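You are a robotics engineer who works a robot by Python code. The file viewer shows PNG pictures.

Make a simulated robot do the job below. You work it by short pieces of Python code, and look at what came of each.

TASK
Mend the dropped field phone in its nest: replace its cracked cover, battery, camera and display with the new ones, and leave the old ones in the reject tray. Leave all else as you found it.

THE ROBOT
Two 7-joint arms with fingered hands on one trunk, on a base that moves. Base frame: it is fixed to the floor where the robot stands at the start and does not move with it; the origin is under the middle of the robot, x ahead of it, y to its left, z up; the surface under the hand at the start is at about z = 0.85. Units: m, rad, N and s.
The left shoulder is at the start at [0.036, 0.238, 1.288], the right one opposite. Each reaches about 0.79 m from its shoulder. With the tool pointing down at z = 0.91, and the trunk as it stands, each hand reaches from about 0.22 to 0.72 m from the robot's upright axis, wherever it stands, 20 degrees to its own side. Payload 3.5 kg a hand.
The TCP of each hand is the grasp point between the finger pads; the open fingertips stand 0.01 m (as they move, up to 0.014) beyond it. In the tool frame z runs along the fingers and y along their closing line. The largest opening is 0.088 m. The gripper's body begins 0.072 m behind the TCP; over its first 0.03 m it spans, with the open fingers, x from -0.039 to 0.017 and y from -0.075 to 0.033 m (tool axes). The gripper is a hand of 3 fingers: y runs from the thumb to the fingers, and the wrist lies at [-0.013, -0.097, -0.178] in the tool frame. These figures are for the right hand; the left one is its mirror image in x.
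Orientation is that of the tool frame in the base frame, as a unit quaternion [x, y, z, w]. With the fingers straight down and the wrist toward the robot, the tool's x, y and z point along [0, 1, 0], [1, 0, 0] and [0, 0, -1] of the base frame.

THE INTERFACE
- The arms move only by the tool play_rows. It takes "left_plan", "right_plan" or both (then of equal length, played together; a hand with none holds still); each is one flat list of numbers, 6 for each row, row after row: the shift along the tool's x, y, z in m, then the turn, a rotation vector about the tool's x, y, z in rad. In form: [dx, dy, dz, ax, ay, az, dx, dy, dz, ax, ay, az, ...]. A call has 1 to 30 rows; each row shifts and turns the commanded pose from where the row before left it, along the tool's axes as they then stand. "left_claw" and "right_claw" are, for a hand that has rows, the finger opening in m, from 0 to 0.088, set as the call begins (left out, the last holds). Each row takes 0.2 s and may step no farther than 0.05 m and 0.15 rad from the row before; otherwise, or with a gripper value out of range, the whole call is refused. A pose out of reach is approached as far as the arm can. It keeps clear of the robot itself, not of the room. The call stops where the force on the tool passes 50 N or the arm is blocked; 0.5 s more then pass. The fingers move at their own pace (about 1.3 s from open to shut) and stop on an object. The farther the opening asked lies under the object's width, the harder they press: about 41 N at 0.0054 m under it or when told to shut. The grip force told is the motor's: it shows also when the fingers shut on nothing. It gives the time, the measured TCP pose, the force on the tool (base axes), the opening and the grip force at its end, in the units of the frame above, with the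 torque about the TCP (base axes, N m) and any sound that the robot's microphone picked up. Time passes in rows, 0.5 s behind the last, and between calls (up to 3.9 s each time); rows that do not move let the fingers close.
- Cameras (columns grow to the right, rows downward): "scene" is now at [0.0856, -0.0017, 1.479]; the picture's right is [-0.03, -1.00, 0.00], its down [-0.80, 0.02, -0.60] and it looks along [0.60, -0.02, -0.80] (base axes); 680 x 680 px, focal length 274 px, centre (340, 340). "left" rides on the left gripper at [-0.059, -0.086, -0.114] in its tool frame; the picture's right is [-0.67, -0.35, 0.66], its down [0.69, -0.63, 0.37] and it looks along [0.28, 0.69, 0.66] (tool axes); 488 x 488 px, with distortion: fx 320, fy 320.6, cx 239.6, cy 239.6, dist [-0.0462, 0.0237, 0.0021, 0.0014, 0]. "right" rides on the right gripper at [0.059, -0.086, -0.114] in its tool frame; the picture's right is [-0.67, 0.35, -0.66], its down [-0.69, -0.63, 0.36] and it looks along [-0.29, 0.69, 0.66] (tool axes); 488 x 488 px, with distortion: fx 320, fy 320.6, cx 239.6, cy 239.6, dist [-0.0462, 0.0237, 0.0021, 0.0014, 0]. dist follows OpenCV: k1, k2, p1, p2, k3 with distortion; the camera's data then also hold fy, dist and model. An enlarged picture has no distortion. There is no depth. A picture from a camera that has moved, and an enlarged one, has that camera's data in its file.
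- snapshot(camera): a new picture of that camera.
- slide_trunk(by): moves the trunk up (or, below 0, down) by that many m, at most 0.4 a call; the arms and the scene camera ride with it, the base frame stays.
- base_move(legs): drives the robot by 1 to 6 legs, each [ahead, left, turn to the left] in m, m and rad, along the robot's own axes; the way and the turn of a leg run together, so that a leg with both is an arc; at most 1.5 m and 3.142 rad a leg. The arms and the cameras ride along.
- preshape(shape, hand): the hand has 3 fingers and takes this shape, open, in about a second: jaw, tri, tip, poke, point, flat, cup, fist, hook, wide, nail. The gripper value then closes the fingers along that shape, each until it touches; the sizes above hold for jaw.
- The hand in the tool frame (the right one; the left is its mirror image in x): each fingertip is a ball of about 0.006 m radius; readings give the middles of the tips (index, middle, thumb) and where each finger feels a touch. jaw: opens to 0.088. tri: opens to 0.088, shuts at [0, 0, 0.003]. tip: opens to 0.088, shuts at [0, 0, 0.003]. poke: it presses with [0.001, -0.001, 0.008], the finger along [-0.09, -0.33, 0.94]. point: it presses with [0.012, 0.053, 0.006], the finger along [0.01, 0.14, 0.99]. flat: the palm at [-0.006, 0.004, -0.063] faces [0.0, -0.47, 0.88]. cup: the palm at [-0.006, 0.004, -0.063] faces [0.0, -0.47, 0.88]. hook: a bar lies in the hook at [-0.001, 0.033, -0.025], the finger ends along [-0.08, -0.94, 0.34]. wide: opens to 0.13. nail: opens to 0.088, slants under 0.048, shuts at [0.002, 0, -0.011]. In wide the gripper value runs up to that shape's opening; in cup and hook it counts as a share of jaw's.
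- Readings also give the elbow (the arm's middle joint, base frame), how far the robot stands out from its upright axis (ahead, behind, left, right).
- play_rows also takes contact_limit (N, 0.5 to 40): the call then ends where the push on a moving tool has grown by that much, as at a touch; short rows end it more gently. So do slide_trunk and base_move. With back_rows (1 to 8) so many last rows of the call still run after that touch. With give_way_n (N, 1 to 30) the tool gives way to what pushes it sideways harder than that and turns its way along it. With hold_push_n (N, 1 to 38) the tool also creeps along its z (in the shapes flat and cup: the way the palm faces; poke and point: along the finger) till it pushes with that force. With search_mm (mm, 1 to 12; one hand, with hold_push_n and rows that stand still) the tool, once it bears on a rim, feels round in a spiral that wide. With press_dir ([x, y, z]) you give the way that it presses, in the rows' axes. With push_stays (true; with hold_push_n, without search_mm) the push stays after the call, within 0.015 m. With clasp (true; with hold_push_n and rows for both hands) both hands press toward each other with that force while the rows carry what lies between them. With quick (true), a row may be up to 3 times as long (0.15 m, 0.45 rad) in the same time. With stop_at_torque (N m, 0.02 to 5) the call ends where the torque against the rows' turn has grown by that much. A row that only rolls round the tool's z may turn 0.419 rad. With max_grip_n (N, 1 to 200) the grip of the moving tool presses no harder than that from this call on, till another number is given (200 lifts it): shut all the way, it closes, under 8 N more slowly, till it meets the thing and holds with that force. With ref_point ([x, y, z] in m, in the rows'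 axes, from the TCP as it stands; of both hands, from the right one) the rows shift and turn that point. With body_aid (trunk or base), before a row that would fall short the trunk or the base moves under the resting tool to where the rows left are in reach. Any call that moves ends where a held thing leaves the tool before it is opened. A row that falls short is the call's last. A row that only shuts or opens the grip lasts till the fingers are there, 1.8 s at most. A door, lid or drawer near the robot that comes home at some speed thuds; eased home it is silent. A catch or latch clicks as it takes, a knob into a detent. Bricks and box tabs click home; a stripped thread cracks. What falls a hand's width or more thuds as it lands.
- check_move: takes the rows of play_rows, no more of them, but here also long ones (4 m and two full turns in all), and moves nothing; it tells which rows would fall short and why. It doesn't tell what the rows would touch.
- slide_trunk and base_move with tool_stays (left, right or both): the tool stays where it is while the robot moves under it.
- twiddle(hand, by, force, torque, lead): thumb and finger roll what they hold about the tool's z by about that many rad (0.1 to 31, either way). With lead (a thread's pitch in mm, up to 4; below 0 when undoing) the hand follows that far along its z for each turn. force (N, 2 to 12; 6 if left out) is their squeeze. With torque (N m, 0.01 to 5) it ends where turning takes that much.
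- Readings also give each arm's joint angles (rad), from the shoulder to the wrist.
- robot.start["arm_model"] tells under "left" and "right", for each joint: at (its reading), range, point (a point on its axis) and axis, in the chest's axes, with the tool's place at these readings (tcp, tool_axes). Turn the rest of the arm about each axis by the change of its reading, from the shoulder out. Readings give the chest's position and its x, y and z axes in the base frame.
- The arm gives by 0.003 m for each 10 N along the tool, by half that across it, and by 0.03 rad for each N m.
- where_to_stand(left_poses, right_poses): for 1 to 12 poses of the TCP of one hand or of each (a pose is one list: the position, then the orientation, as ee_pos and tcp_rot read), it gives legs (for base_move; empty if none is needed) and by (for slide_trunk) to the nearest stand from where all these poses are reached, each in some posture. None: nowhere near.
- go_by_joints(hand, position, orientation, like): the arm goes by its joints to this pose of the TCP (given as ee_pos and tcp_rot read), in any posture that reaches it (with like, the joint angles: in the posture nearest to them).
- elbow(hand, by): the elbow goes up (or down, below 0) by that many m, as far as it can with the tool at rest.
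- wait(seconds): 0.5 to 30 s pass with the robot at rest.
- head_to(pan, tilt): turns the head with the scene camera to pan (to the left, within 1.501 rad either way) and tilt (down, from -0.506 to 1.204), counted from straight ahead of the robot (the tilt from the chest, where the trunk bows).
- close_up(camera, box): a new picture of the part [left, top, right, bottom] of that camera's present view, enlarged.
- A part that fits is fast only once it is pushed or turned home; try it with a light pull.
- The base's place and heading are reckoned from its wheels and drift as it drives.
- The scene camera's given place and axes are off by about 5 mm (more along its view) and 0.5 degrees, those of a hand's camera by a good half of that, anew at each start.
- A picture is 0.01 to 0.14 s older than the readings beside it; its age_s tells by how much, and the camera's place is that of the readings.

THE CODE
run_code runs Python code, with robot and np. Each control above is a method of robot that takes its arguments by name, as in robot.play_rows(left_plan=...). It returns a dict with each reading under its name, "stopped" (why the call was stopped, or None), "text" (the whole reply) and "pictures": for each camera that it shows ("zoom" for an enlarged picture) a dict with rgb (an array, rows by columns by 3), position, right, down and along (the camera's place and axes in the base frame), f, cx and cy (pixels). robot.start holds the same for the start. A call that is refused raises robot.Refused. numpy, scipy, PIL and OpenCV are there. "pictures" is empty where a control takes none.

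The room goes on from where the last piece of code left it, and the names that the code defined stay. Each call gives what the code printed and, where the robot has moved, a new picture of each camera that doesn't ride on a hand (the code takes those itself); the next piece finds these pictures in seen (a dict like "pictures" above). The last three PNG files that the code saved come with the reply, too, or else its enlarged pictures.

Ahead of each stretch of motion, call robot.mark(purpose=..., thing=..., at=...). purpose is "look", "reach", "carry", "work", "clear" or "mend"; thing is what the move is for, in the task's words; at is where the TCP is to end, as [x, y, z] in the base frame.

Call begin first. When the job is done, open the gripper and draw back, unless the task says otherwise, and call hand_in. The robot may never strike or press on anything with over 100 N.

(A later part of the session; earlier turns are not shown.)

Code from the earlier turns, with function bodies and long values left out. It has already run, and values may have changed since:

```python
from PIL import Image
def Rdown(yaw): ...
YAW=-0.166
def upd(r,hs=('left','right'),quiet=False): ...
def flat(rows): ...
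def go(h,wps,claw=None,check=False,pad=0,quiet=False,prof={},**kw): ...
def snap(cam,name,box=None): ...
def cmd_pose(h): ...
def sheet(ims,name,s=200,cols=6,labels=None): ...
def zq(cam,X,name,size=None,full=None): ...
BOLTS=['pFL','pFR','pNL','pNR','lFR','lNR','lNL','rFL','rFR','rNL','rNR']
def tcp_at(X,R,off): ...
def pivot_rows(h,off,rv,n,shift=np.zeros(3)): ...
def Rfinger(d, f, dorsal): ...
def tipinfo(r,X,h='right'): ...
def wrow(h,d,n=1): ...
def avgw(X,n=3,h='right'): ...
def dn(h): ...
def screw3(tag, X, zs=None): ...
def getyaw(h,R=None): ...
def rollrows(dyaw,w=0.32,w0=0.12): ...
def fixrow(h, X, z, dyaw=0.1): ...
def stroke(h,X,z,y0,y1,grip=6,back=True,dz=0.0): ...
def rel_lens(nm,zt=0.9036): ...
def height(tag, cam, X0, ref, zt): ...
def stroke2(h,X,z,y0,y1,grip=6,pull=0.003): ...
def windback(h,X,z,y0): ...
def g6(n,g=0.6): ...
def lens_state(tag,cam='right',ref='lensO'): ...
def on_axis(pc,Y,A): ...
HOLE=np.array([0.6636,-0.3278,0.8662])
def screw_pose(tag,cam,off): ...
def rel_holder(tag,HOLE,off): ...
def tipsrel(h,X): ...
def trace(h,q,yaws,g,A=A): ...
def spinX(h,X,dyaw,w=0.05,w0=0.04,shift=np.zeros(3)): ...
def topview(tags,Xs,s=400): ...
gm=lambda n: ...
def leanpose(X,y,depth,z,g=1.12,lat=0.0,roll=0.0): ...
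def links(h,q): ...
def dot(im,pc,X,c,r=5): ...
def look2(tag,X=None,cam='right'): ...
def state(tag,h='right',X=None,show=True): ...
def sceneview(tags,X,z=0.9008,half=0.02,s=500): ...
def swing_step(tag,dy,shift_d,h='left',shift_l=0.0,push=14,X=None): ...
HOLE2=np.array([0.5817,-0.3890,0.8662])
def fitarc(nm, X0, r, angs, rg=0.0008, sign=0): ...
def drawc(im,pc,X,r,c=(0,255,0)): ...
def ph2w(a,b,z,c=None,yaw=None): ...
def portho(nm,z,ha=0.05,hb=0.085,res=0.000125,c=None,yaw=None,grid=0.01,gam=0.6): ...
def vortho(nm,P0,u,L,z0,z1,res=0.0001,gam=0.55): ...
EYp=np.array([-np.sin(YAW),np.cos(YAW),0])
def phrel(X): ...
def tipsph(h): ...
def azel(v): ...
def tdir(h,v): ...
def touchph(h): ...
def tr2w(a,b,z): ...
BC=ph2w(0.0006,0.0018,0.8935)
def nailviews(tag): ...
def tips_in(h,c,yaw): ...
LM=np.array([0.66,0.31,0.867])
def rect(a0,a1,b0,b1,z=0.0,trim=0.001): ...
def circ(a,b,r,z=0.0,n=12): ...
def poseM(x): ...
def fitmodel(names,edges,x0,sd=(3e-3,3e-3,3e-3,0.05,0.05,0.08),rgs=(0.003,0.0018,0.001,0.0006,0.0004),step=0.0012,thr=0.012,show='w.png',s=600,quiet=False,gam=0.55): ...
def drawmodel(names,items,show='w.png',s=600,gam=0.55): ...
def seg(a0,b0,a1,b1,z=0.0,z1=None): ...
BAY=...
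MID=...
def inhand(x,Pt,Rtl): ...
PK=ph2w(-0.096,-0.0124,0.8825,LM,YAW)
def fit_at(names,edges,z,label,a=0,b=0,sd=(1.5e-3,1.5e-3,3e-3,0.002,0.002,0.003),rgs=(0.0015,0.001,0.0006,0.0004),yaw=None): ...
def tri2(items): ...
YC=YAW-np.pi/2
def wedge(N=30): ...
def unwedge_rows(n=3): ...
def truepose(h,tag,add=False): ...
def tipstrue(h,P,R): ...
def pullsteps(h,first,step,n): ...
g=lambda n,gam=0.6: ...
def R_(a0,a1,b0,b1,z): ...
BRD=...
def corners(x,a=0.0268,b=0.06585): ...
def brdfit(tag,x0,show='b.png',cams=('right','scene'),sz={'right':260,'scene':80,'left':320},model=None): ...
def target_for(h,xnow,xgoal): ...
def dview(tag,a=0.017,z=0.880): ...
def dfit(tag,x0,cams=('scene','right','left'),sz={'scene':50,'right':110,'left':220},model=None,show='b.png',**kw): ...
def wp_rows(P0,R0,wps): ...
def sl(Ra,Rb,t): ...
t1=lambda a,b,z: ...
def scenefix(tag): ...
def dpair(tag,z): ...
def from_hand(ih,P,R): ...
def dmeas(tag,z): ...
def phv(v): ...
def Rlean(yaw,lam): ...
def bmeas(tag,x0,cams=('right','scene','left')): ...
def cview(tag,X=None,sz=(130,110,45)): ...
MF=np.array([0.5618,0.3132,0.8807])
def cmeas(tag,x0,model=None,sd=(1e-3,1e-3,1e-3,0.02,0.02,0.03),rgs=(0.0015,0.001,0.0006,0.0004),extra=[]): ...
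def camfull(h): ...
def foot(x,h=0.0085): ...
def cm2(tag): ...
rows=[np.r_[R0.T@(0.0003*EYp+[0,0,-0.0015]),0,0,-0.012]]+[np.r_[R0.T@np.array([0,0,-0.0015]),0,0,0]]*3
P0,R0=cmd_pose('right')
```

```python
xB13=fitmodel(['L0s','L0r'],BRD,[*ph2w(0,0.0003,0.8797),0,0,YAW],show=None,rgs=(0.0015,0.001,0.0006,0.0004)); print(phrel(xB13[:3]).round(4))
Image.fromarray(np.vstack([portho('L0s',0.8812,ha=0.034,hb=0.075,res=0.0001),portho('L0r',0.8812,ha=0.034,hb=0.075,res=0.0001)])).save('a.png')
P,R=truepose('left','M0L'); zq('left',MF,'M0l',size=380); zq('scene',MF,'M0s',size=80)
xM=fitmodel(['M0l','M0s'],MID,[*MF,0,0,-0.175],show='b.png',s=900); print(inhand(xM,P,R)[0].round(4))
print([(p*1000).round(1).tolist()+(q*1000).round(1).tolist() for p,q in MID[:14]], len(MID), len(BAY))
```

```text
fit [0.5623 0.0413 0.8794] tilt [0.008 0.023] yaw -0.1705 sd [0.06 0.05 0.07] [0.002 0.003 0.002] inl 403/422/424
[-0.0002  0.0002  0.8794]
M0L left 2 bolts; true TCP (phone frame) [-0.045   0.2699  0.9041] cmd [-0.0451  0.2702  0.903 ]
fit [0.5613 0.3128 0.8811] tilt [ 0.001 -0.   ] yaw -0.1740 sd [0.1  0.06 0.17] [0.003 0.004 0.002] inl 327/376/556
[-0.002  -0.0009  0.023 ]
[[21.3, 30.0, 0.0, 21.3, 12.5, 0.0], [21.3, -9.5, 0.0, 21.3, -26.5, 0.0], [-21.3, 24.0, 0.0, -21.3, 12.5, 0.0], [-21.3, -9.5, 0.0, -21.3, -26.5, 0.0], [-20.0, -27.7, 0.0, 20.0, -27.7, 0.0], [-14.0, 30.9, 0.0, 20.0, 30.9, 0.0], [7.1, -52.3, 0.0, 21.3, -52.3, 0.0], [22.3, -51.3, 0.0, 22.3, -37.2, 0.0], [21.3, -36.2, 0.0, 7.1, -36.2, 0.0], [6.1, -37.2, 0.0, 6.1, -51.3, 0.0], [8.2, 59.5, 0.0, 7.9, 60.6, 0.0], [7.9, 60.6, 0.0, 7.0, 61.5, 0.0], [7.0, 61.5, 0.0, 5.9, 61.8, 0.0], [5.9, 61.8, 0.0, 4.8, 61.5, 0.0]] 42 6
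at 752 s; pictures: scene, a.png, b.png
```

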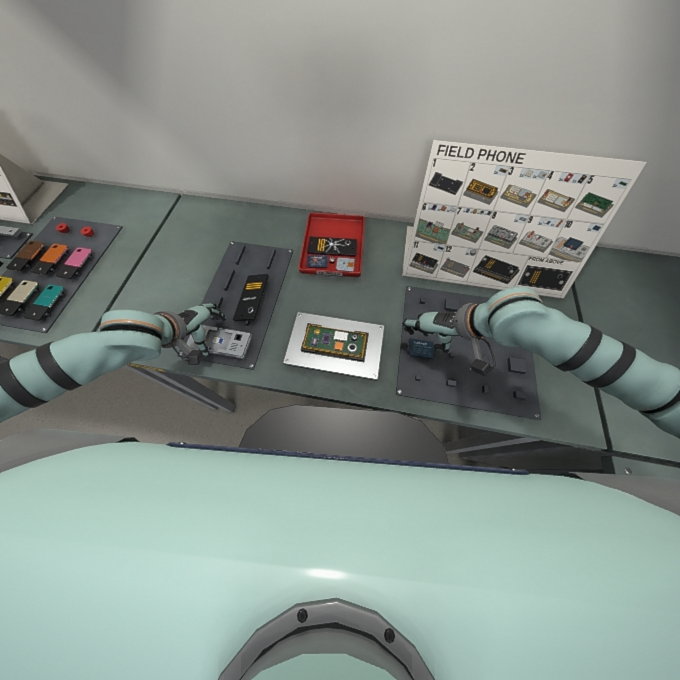

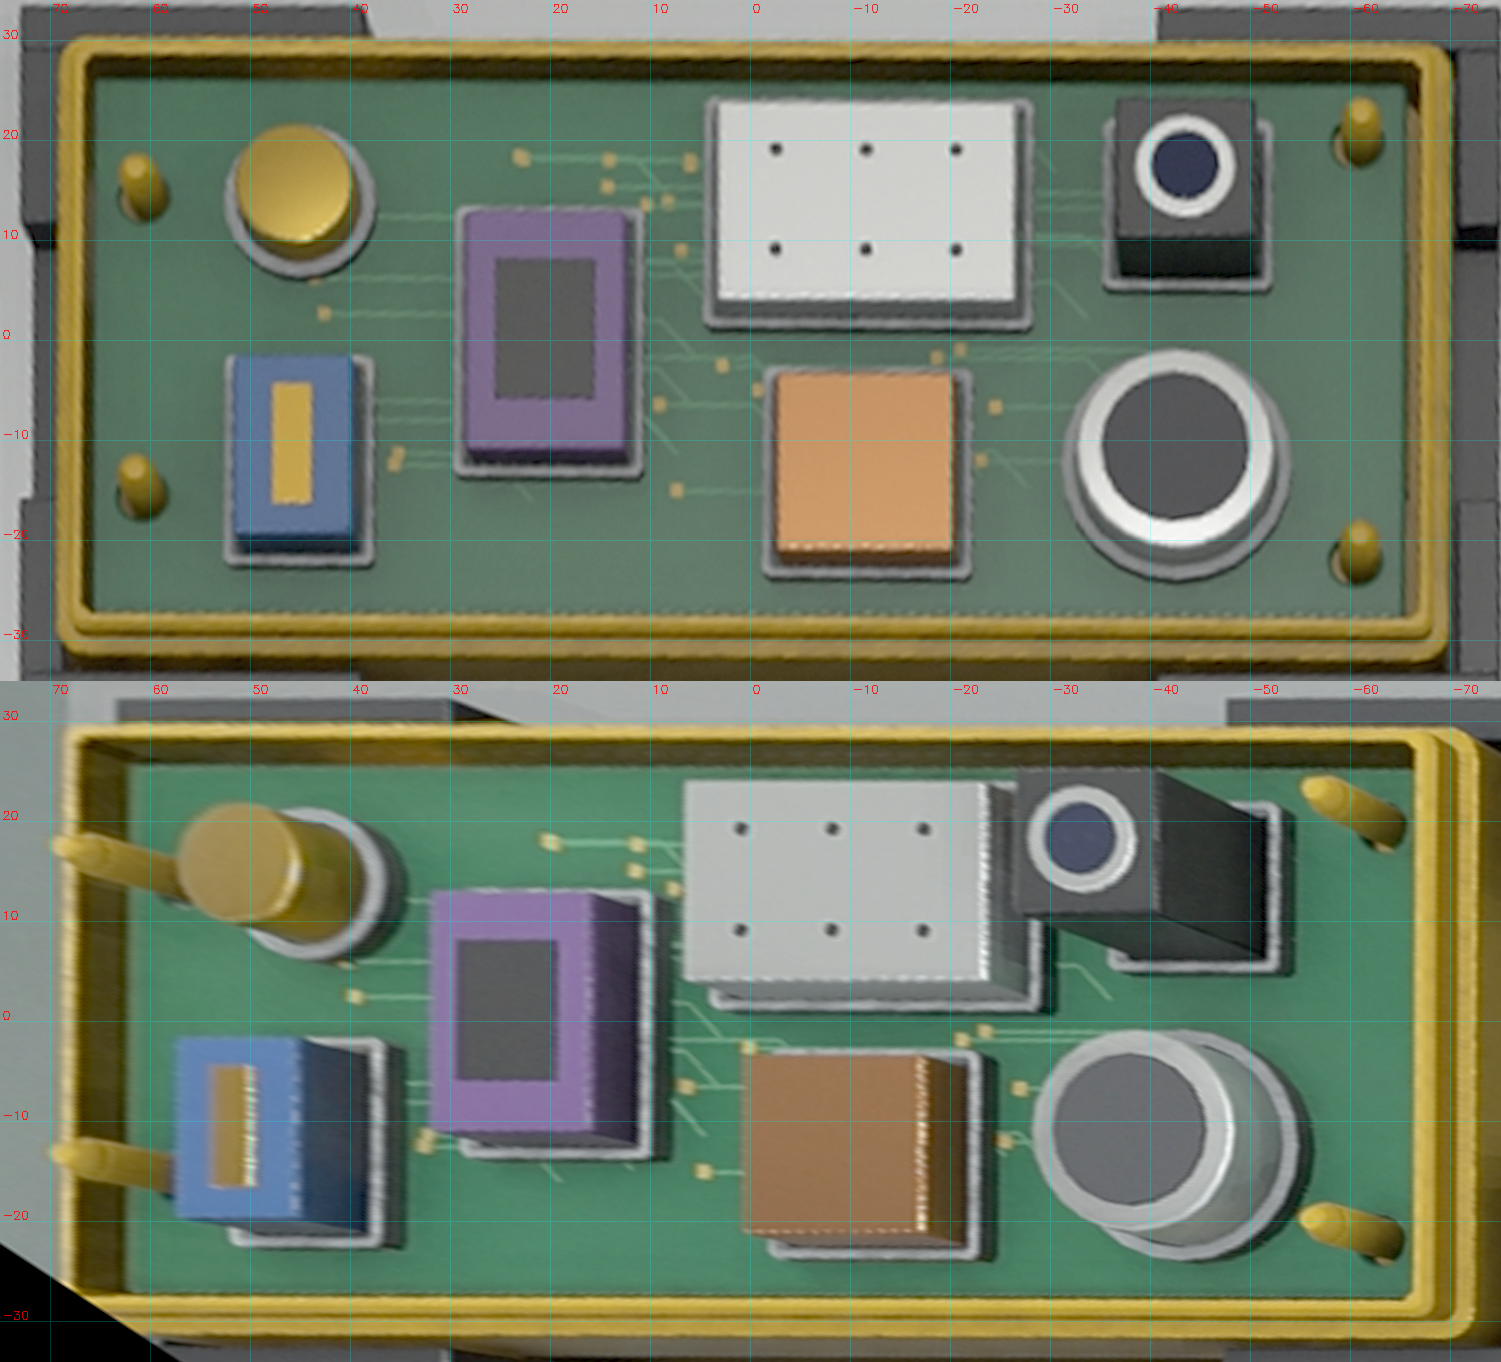

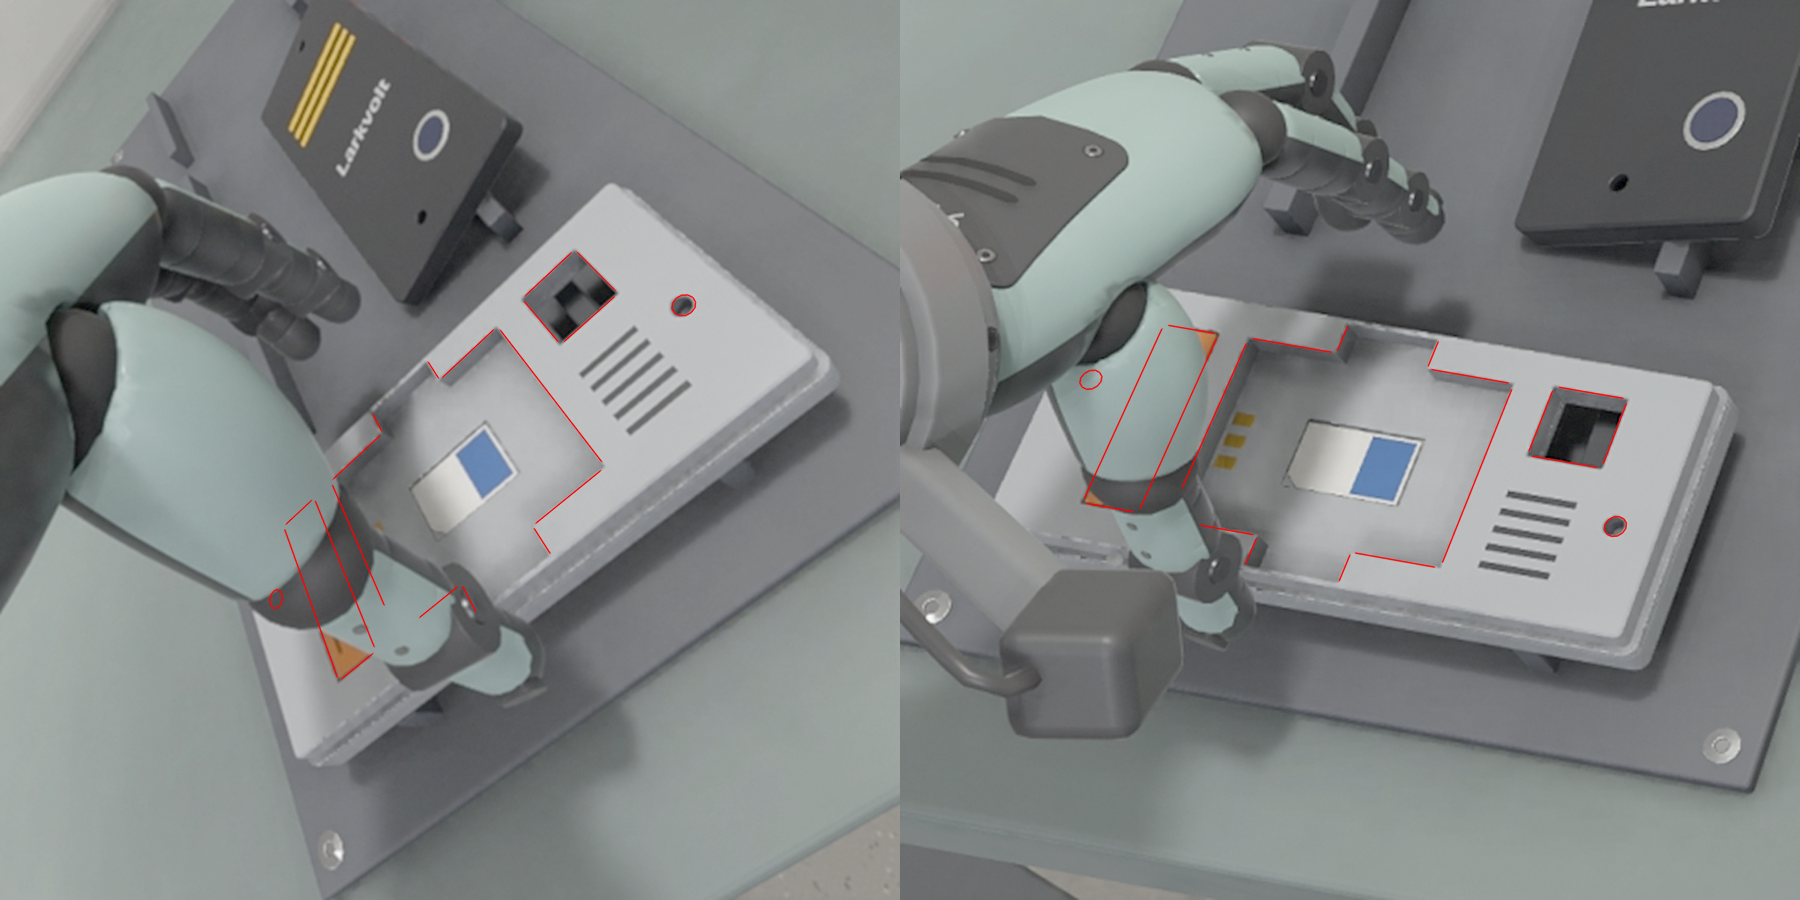

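```python
import inspect
print([ (np.round(p*1000,1).tolist(),np.round(q*1000,1).tolist()) for p,q in MID][:60])
print('BAY',[ (np.round(p*1000,1).tolist(),np.round(q*1000,1).tolist()) for p,q in BAY])
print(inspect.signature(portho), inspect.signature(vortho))
print(xM, PK, LM, YC, BC, HOLE, HOLE2, MF)
r=robot.snapshot(camera='scene'); Image.fromarray(r['pictures']['scene']['rgb']).resize((1020,1020)).save('a.png')
r1=robot.snapshot(camera='left'); r2=robot.snapshot(camera='right')
sheet([r1['pictures']['left']['rgb'],r2['pictures']['right']['rgb']],'b.png',700,2)
print(r['text'][:1500])
```

```text
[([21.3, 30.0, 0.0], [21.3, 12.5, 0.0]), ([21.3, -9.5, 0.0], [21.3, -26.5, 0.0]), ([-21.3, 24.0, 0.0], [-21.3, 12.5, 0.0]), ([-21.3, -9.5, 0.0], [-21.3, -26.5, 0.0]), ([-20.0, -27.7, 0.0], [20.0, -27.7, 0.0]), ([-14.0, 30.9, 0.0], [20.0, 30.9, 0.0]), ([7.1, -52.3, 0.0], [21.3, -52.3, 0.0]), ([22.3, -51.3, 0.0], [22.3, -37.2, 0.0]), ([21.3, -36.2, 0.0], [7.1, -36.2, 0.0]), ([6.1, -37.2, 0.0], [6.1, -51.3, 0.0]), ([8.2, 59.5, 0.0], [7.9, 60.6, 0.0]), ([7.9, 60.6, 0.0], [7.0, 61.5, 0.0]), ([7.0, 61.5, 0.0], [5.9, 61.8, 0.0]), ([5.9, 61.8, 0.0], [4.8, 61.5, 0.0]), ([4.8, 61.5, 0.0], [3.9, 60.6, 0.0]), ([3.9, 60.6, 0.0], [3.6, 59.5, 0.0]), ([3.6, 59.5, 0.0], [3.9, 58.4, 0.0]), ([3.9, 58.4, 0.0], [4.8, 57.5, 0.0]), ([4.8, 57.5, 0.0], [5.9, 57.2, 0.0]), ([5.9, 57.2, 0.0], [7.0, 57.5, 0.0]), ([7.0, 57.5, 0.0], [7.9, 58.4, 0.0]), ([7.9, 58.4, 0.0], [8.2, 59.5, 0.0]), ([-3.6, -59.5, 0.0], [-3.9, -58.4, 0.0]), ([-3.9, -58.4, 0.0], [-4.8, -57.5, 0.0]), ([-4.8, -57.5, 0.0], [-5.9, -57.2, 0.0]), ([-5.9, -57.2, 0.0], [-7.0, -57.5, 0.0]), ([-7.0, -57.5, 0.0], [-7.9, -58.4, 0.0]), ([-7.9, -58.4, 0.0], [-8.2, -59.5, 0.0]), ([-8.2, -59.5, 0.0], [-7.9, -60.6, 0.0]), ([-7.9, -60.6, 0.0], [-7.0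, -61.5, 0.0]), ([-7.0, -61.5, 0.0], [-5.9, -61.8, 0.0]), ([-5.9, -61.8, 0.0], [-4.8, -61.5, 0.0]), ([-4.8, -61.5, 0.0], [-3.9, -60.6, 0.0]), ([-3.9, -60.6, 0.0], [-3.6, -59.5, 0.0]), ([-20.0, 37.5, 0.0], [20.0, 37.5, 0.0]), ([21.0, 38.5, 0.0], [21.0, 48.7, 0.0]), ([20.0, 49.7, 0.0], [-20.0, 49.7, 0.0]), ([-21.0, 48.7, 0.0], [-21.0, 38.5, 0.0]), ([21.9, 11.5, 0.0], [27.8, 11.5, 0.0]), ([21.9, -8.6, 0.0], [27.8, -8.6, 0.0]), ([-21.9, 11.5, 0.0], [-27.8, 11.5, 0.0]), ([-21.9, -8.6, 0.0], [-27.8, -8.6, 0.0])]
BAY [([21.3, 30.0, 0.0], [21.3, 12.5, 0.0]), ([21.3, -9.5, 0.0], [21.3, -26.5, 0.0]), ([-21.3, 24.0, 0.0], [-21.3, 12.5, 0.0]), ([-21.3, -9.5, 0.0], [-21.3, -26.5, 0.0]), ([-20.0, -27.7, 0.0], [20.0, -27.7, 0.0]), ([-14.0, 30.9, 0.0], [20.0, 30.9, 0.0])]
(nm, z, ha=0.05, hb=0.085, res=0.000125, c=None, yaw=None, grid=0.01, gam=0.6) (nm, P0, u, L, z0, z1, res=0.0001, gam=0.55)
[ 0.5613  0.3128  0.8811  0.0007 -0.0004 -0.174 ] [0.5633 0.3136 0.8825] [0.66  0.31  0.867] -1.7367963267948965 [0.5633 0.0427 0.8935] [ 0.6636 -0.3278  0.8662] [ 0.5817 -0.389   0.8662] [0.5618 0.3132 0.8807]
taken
at 752 s; pictures: a.png, b.png
```

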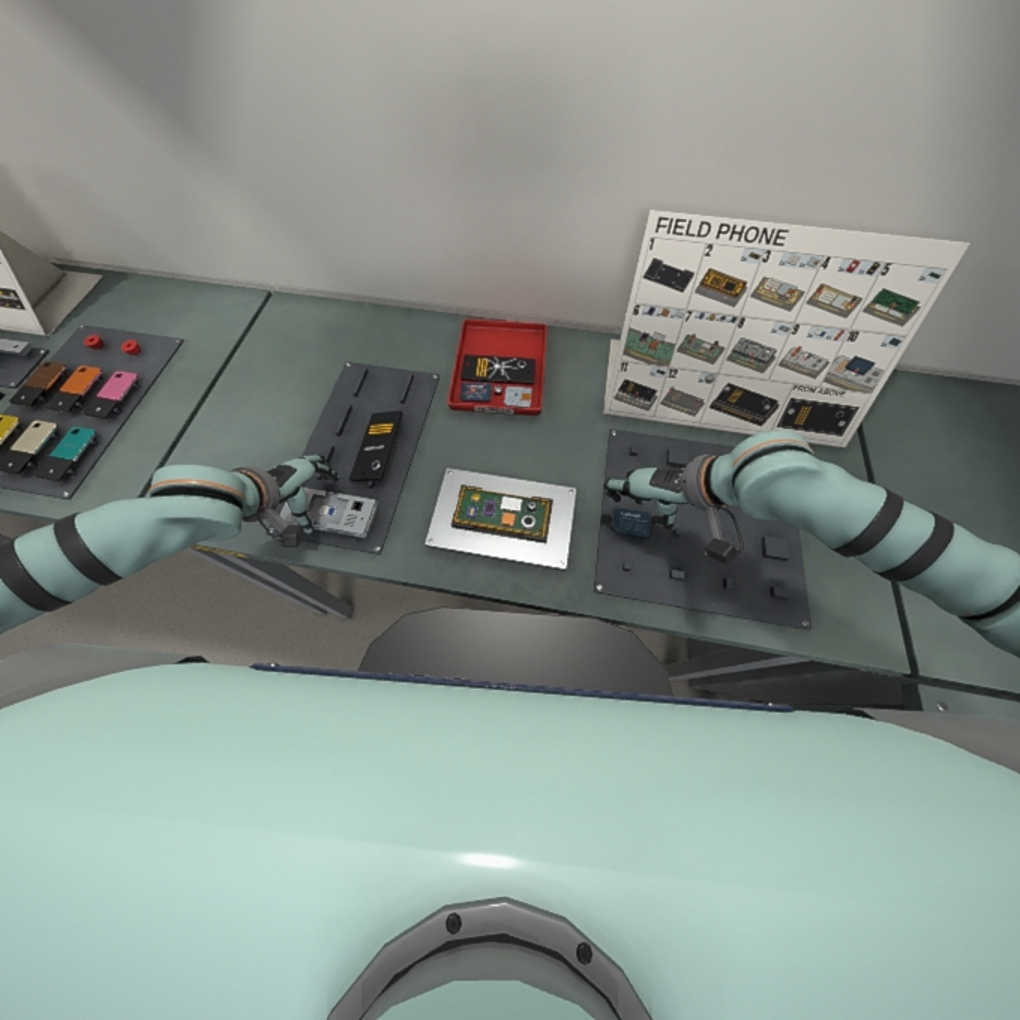

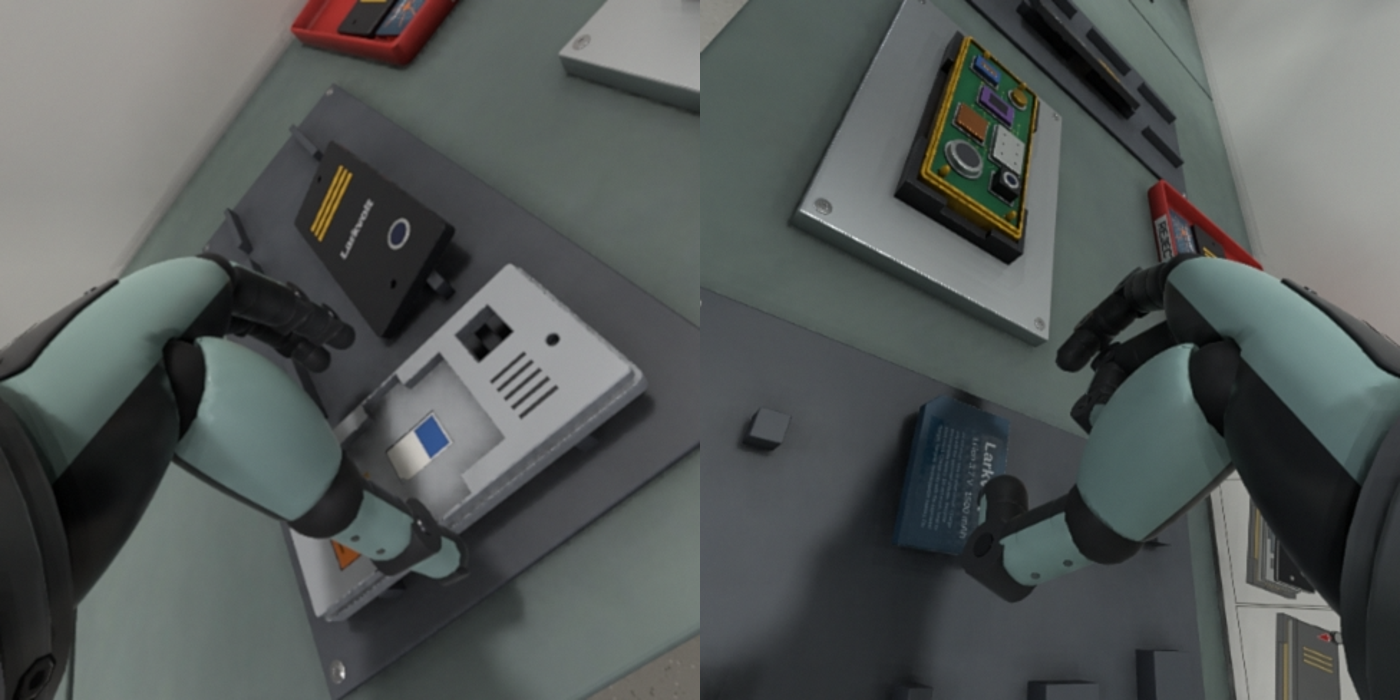

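```python
p=robot.close_up(camera='scene',box=[405,195,505,295])['pictures']['zoom']; q=robot.close_up(camera='scene',box=[485,200,595,310])['pictures']['zoom']
sheet([p['rgb'],q['rgb']],'a.png',900,2)
zq('scene',ph2w(0,0,0.88),'s0'); Image.fromarray(portho('s0',0.8812,0.045,0.08,0.000125)).save('b.png')
```

```text
at 752 s; pictures: a.png, b.png
```

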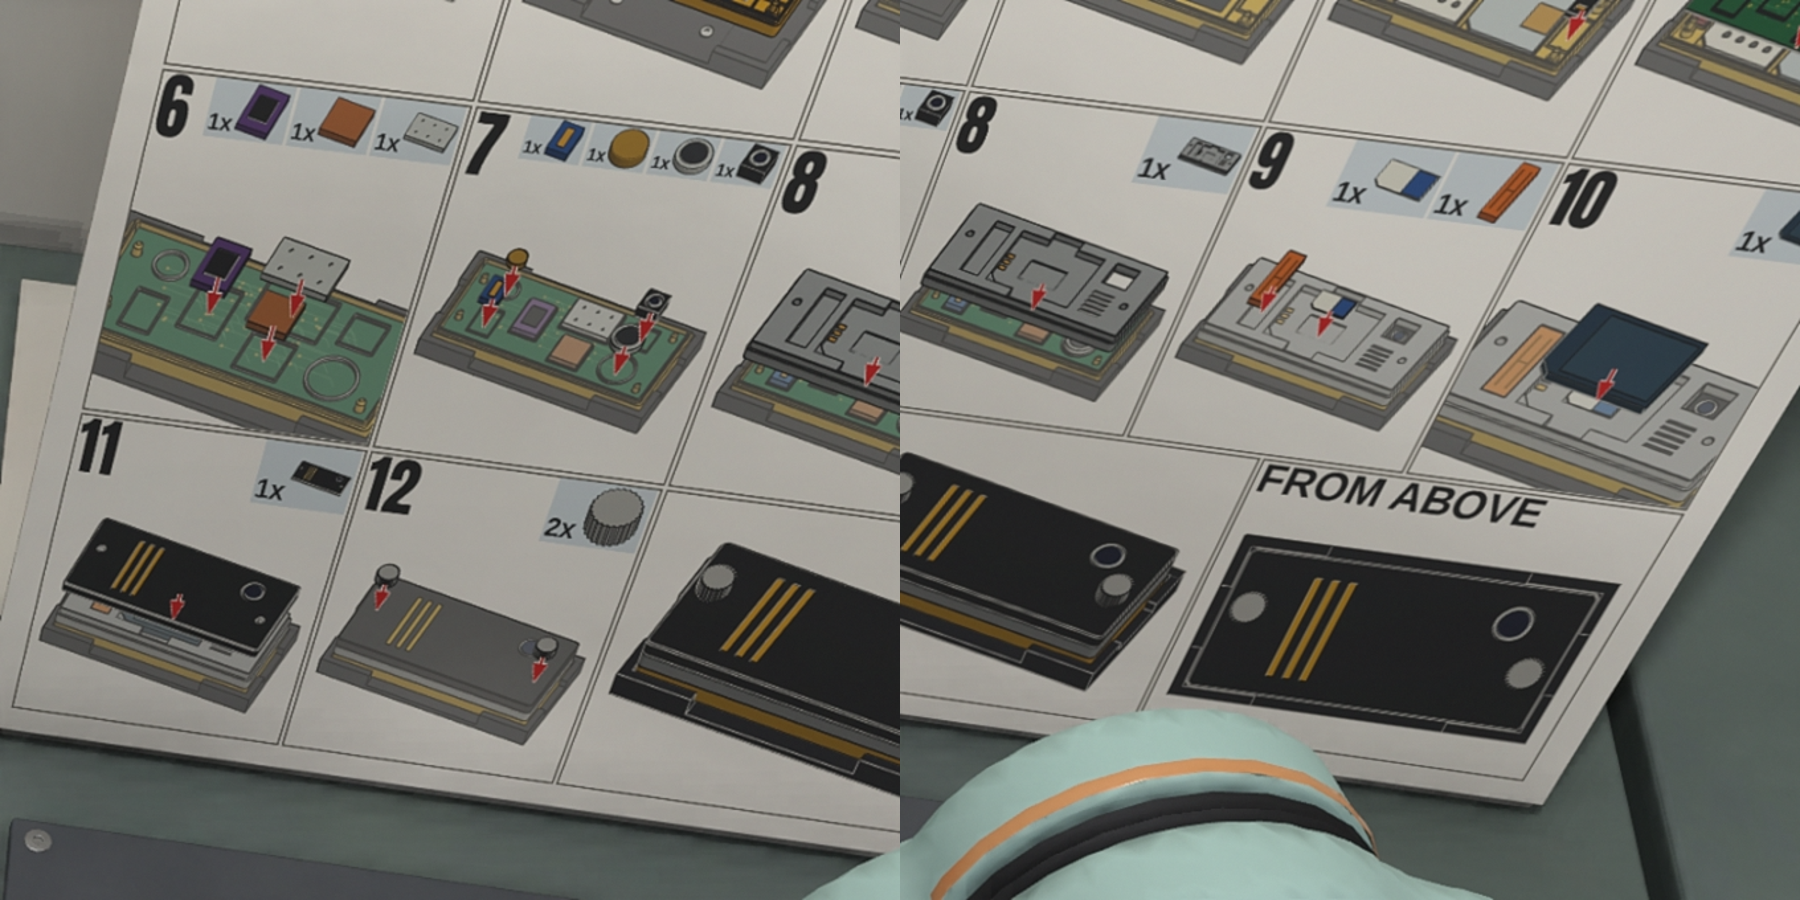

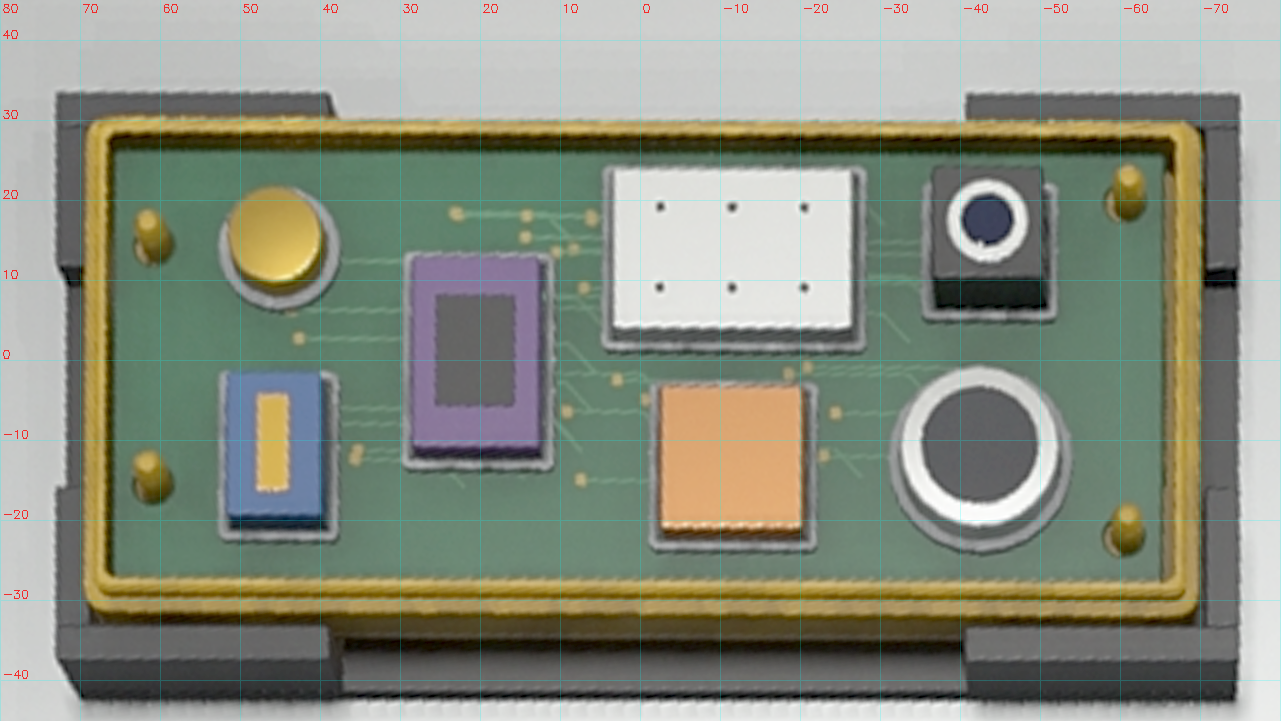

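```python
G=np.array([0.5615,0.3130,0.8748])
robot.mark(purpose='reach',thing='midframe of the phone',at=[float(x) for x in G])
r=go('left',[(G,Rdown(-0.174))],prof=dict(v=0.012,v0=0.006,v1=0.003,a=0.004),contact_limit=6)
if not r['stopped']:
    r=upd(robot.play_rows(left_plan=[0.]*6,left_claw=0.0,max_grip_n=15),('left',))
    tips_in('left',xM[:2],xM[5])
    zq('scene',xM[:3],'m0'); snap('left','m0l')
    x=fitmodel(['m0','m0l'],MID,xM,show='w.png',s=700)
    print(inhand(x,*cmd_pose('left')))
```

```text
t 753.8 stopped: None
left [0.5606 0.3122 0.874 ] yaw -0.177 zax [ 0.001 -0.004 -1.   ] F [-0.5, -1.0, 0.7] T [0.01, -0.03, -0.01] w 0.0779 gf 0.0 q [-0.08  1.14 -0.55  2.18  0.59 -1.02  1.18] tips [[-0.0052, 0.0445, 0.0035], [0.0086, 0.0445, 0.0027], [-0.0002, -0.0453, 0.0028]]
  | left joints allow a turn about the tool's z of: [0.698, -1.92]
t 755.1 stopped: None
left [0.5607 0.3122 0.8741] yaw -0.177 zax [ 0.001 -0.004 -1.   ] F [-1.2, -0.3, -0.3] T [-0.01, -0.01, 0.0] w 0.0579 gf 15.2 q [-0.08  1.14 -0.55  2.19  0.59 -1.02  1.18] tips [[-0.0047, 0.0351, 0.0025], [0.0089, 0.035, 0.0027], [-0.0001, -0.0347, 0.0027]]
  | left_mean force: [0.09, 0.06, -0.04]
  | left_touch: [[-0.005, 0.031, 0.003], [0.0088, 0.0313, 0.0033], [0.0004, -0.0315, 0.0018]]
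  | right_mean force: [0.13, -0.09, 0.02]
  | left joints allow a turn about the tool's z of: [0.698, -1.92]
tips [[0.0346, -0.0055, 0.8717], [0.0345, 0.0081, 0.8714], [-0.0352, -0.0007, 0.8713]] touch [[0.0305, -0.0058, 0.8712], [0.0308, 0.008, 0.8708], [-0.032, -0.0002, 0.8722]]
fit [0.562  0.3138 0.8802] tilt [ 0.004 -0.003] yaw -0.1714 sd [0.14 0.08 0.2 ] [0.004 0.006 0.003] inl 242/342/556
(array([ 0.0009,  0.0003, -0.0052]), array([[ 0.0027,  1.    , -0.0036],
       [ 1.    , -0.0027, -0.003 ],
       [-0.003 , -0.0036, -1.    ]]))
at 755 s; pictures: scene, m0l.png, w.png
```

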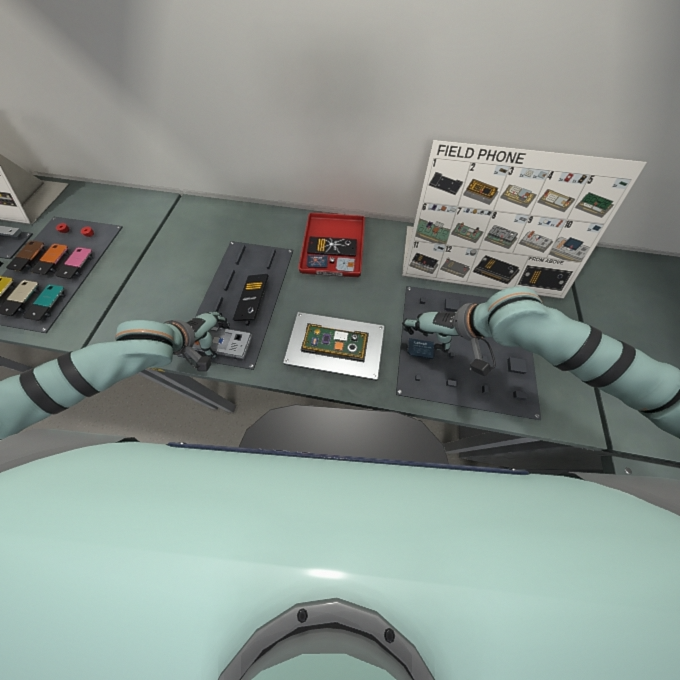

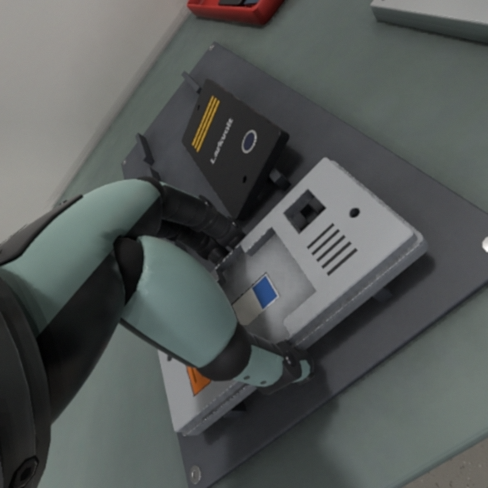

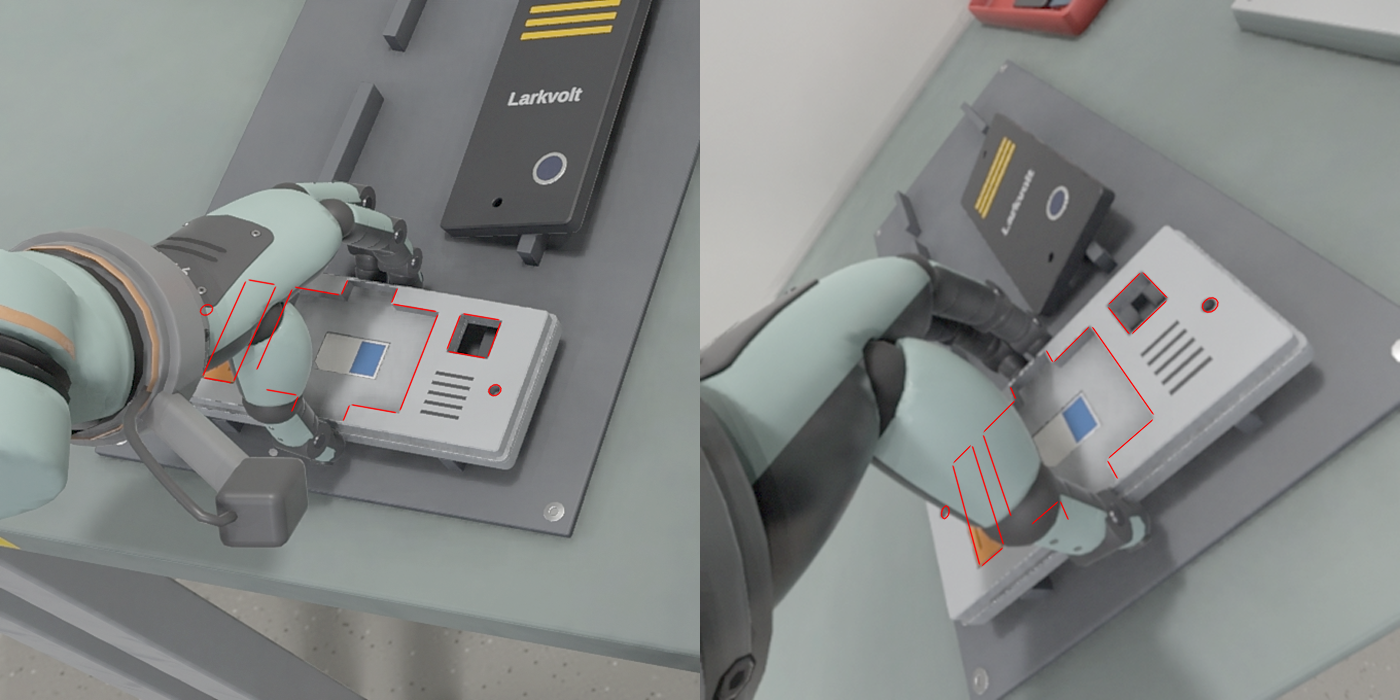

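```python
xMg=np.r_[ph2w(-0.0002,-0.0003,0.8937),0,0,YAW-0.003]
P0,R0=cmd_pose('left'); ihM=inhand(x,P0,R0)
H=np.r_[xMg[:2],0.905]; RH=Rdown(YAW-0.005)
robot.mark(purpose='carry',thing='midframe of the phone',at=[float(v) for v in (xMg[0],xMg[1],0.8875)])
wps=[(P0+[0,0,0.048],R0),(H+[0,0,0.022],RH),(H,RH)]
go('left',wps,check=True,prof=dict(v=0.03,v0=0.005,v1=0.004,a=0.006,blend=0.025))
r=go('left',wps,prof=dict(v=0.03,v0=0.005,v1=0.004,a=0.006,blend=0.025))
xe=from_hand(ihM,*cmd_pose('left'))
zq('scene',ph2w(0,0,0.895),'m1'); snap('left','m1l'); zq('right',ph2w(0,0,0.895),'m1r',220)
x=fitmodel(['m1','m1l'],MID,xe,show='w.png',s=700)
print(phrel(x[:3]), x[5]-YAW, inhand(x,*cmd_pose('left'))[0])
drawmodel(['m1r'],[(MID,x,(255,0,0))],'a.png',800)
```

```text
17 every row is in reach
left fingertips at the last pose, as now bent (base frame): [[0.596, 0.03, 0.902], [0.598, 0.044, 0.902], [0.528, 0.047, 0.902]]
t 759.6 stopped: None
left [0.5627 0.041  0.9044] yaw -0.177 zax [-0.    -0.003 -1.   ] F [0.0, -1.2, -0.7] T [-0.01, 0.01, 0.0] w 0.0565 gf 14.8 q [ 0.35  0.35 -0.95  2.09  0.56 -1.95  1.62] tips [[-0.0042, 0.034, 0.0029], [0.01, 0.0341, 0.0027], [-0.0001, -0.0347, 0.0027]]
  | left_touch: [[-0.0038, 0.0307, 0.0028], [0.0099, 0.0303, 0.003], [0.0002, -0.0304, 0.0027]]
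  | left joints allow a turn about the tool's z of: [5.585, -0.698]
fit [0.5632 0.0421 0.9093] tilt [ 0.001 -0.006] yaw -0.1487 sd [0.19 0.06 0.22] [0.004 0.006 0.003] inl 203/267/556
[0.0006 0.0011 0.9093] 0.017308041452261502 [ 0.0013  0.0008 -0.0043]
at 760 s; pictures: scene, m1l.png, w.png, a.png
```

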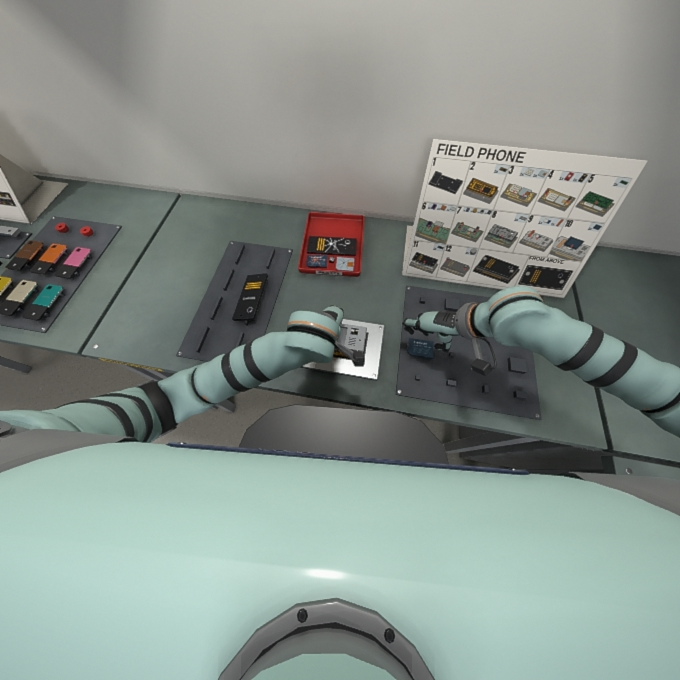

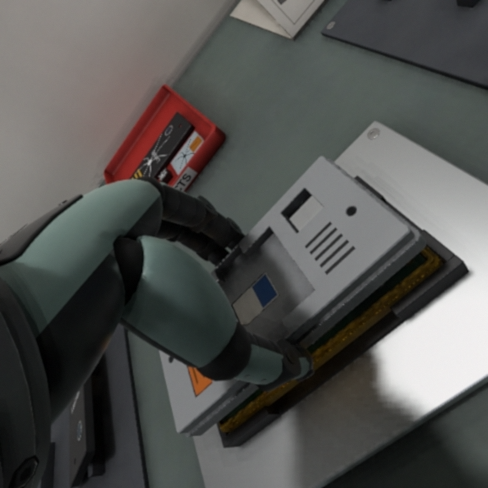

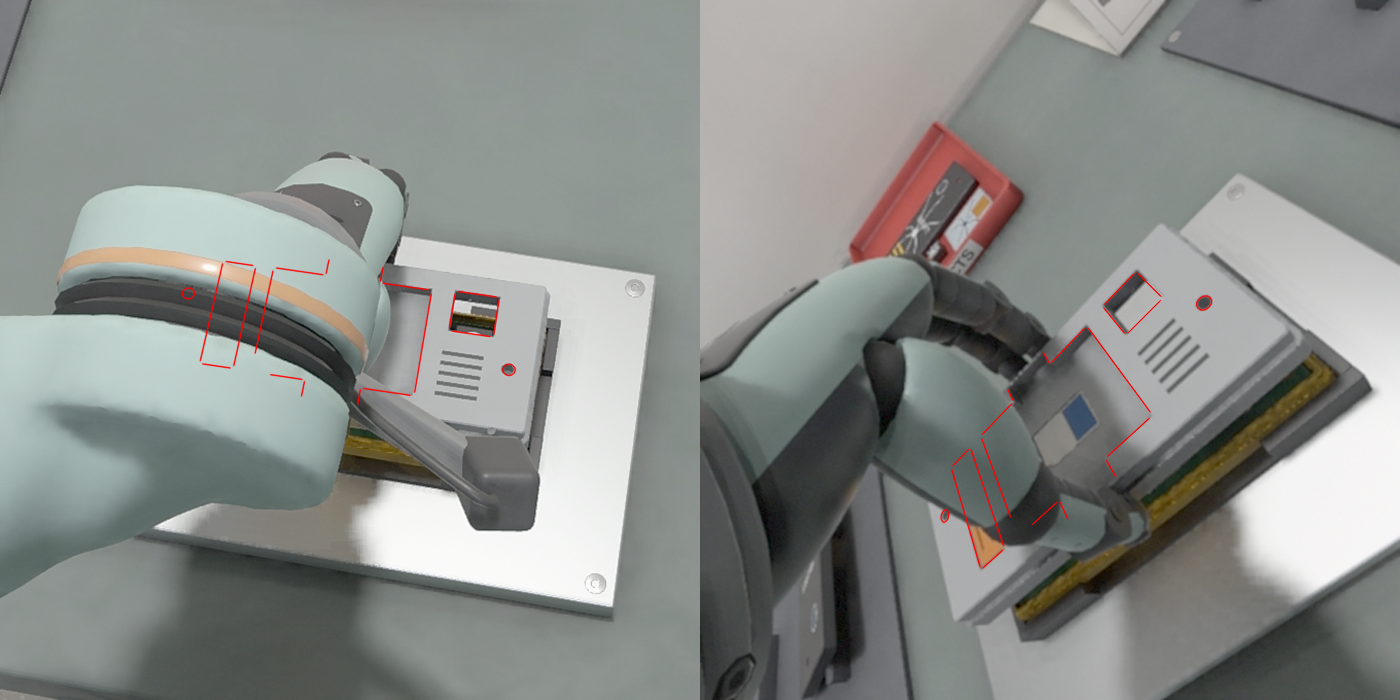

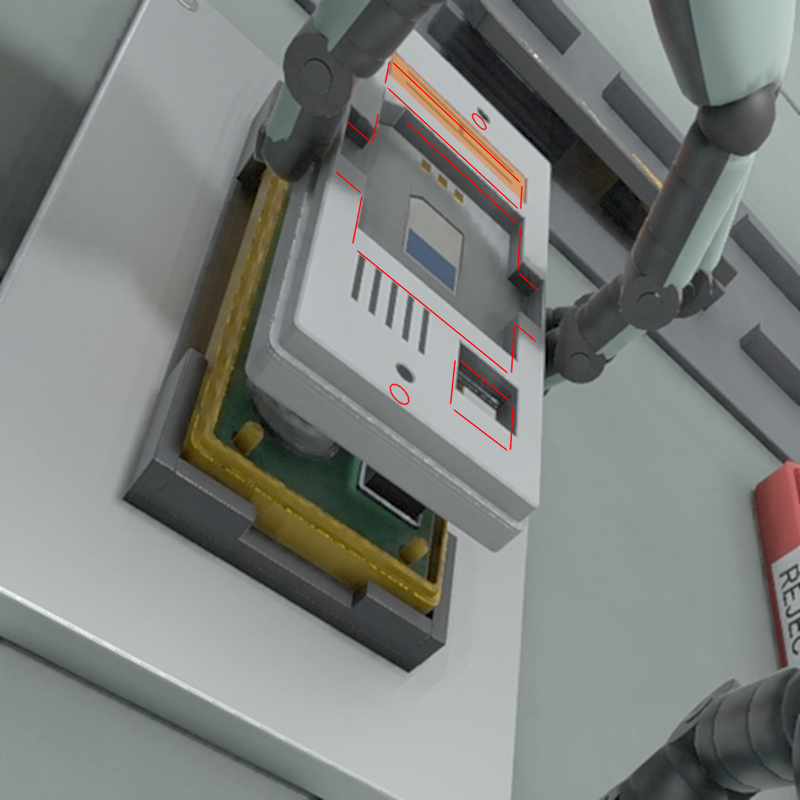

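```python
print(BOLTS)
for h,t in (('left','m1L'),('right','m1R')):
    try: truepose(h,t)
    except Exception as e: print(h,'err',e)
```

```text
['pFL', 'pFR', 'pNL', 'pNR', 'lFR', 'lNR', 'lNL', 'rFL', 'rFR', 'rNL', 'rNR']
m1L left 2 bolts; true TCP (phone frame) [-0.0003 -0.      0.906 ] cmd [-0.0002 -0.0002  0.905 ]
m1R right 2 bolts; true TCP (phone frame) [ 0.0164 -0.1927  0.9156] cmd [ 0.0145 -0.1913  0.915 ]
at 760 s; pictures: scene, 7035_zoom.png, 7036_zoom.png, 7037_zoom.png
```

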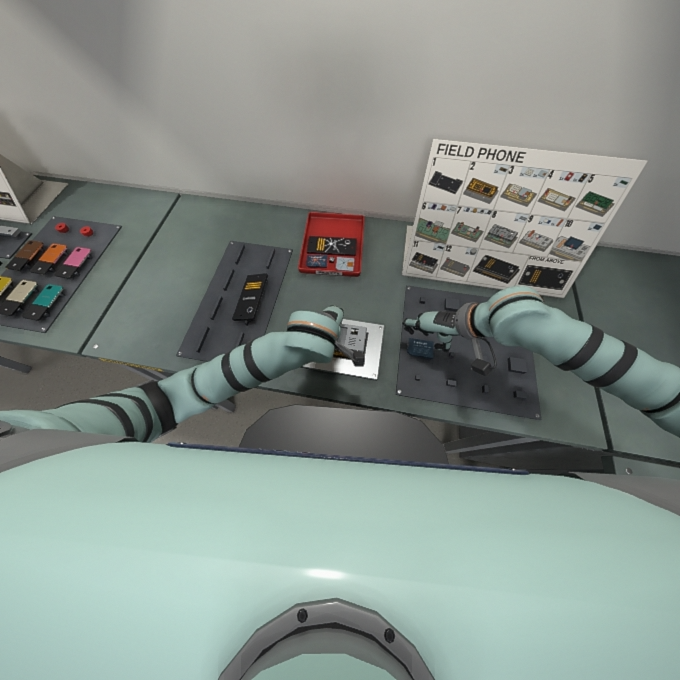

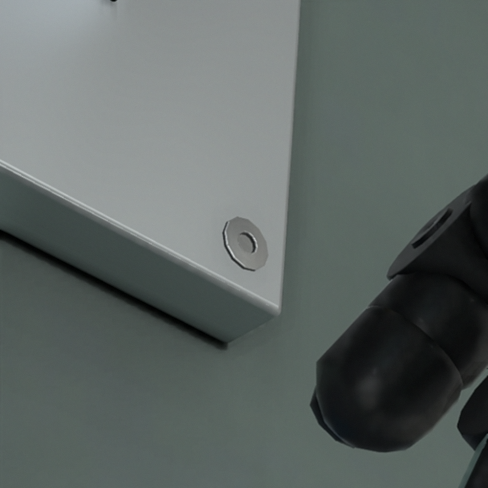

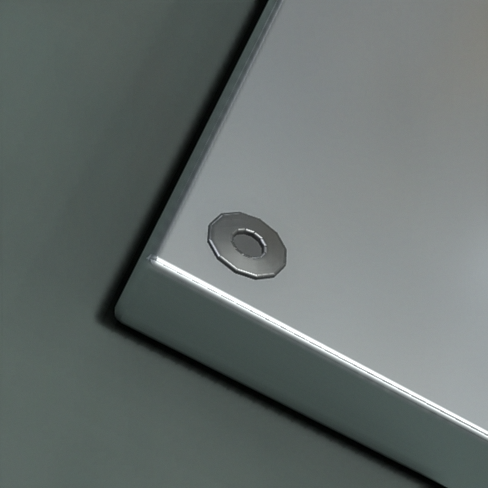

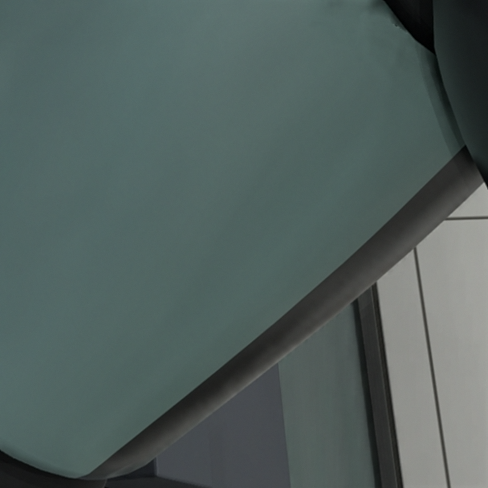

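```python
scenefix('m1S')
zq('scene',ph2w(0,0,0.895),'m1'); zq('left',x[:3]-0.015*EYp,'m1l',300); zq('right',ph2w(0,0,0.895),'m1r',220)
x=fitmodel(['m1','m1l','m1r'],MID,x,show=None)
print(phrel(x[:3]), x[5]-YAW, inhand(x,*cmd_pose('left'))[0])
LIP=rect(-29.85,29.85,-68.35,68.35,0,0.003)+rect(-28,28,-66.7,66.7,0,0.003); xS=np.r_[ph2w(-0.0002,-0.0003,0.8812),0,0,YAW-0.003]
MOUT=rect(-30.35,30.35,-69.65,69.65,-0.0069,0.003)+rect(-30.35,30.35,-69.65,69.65,-0.0157,0.003)
drawmodel(['m1l','m1r'],[(MID,x,(255,0,0)),(MOUT,x,(255,0,255)),(LIP,xS,(0,255,255))],'a.png',950)
drawmodel(['m1'],[(MID,x,(255,0,0)),(MOUT,x,(255,0,255)),(LIP,xS,(0,255,255))],'b.png',950)
```

```text
m1S used ['pFR', 'pNR', 'lFR', 'lNL', 'rFL', 'rNL', 'rNR'] cam shift mm [ 0.   -0.25 -0.14] rot [ 0.2 -0.   0.3] res 0.3
fit [0.5619 0.0419 0.9121] tilt [-0.02   0.002] yaw -0.1628 sd [0.07 0.05 0.05] [0.001 0.002 0.002] inl 474/544/834
[-0.0006  0.0007  0.9121] 0.0031749596111132206 [ 0.0009 -0.0004 -0.0071]
at 760 s; pictures: scene, a.png, b.png
```

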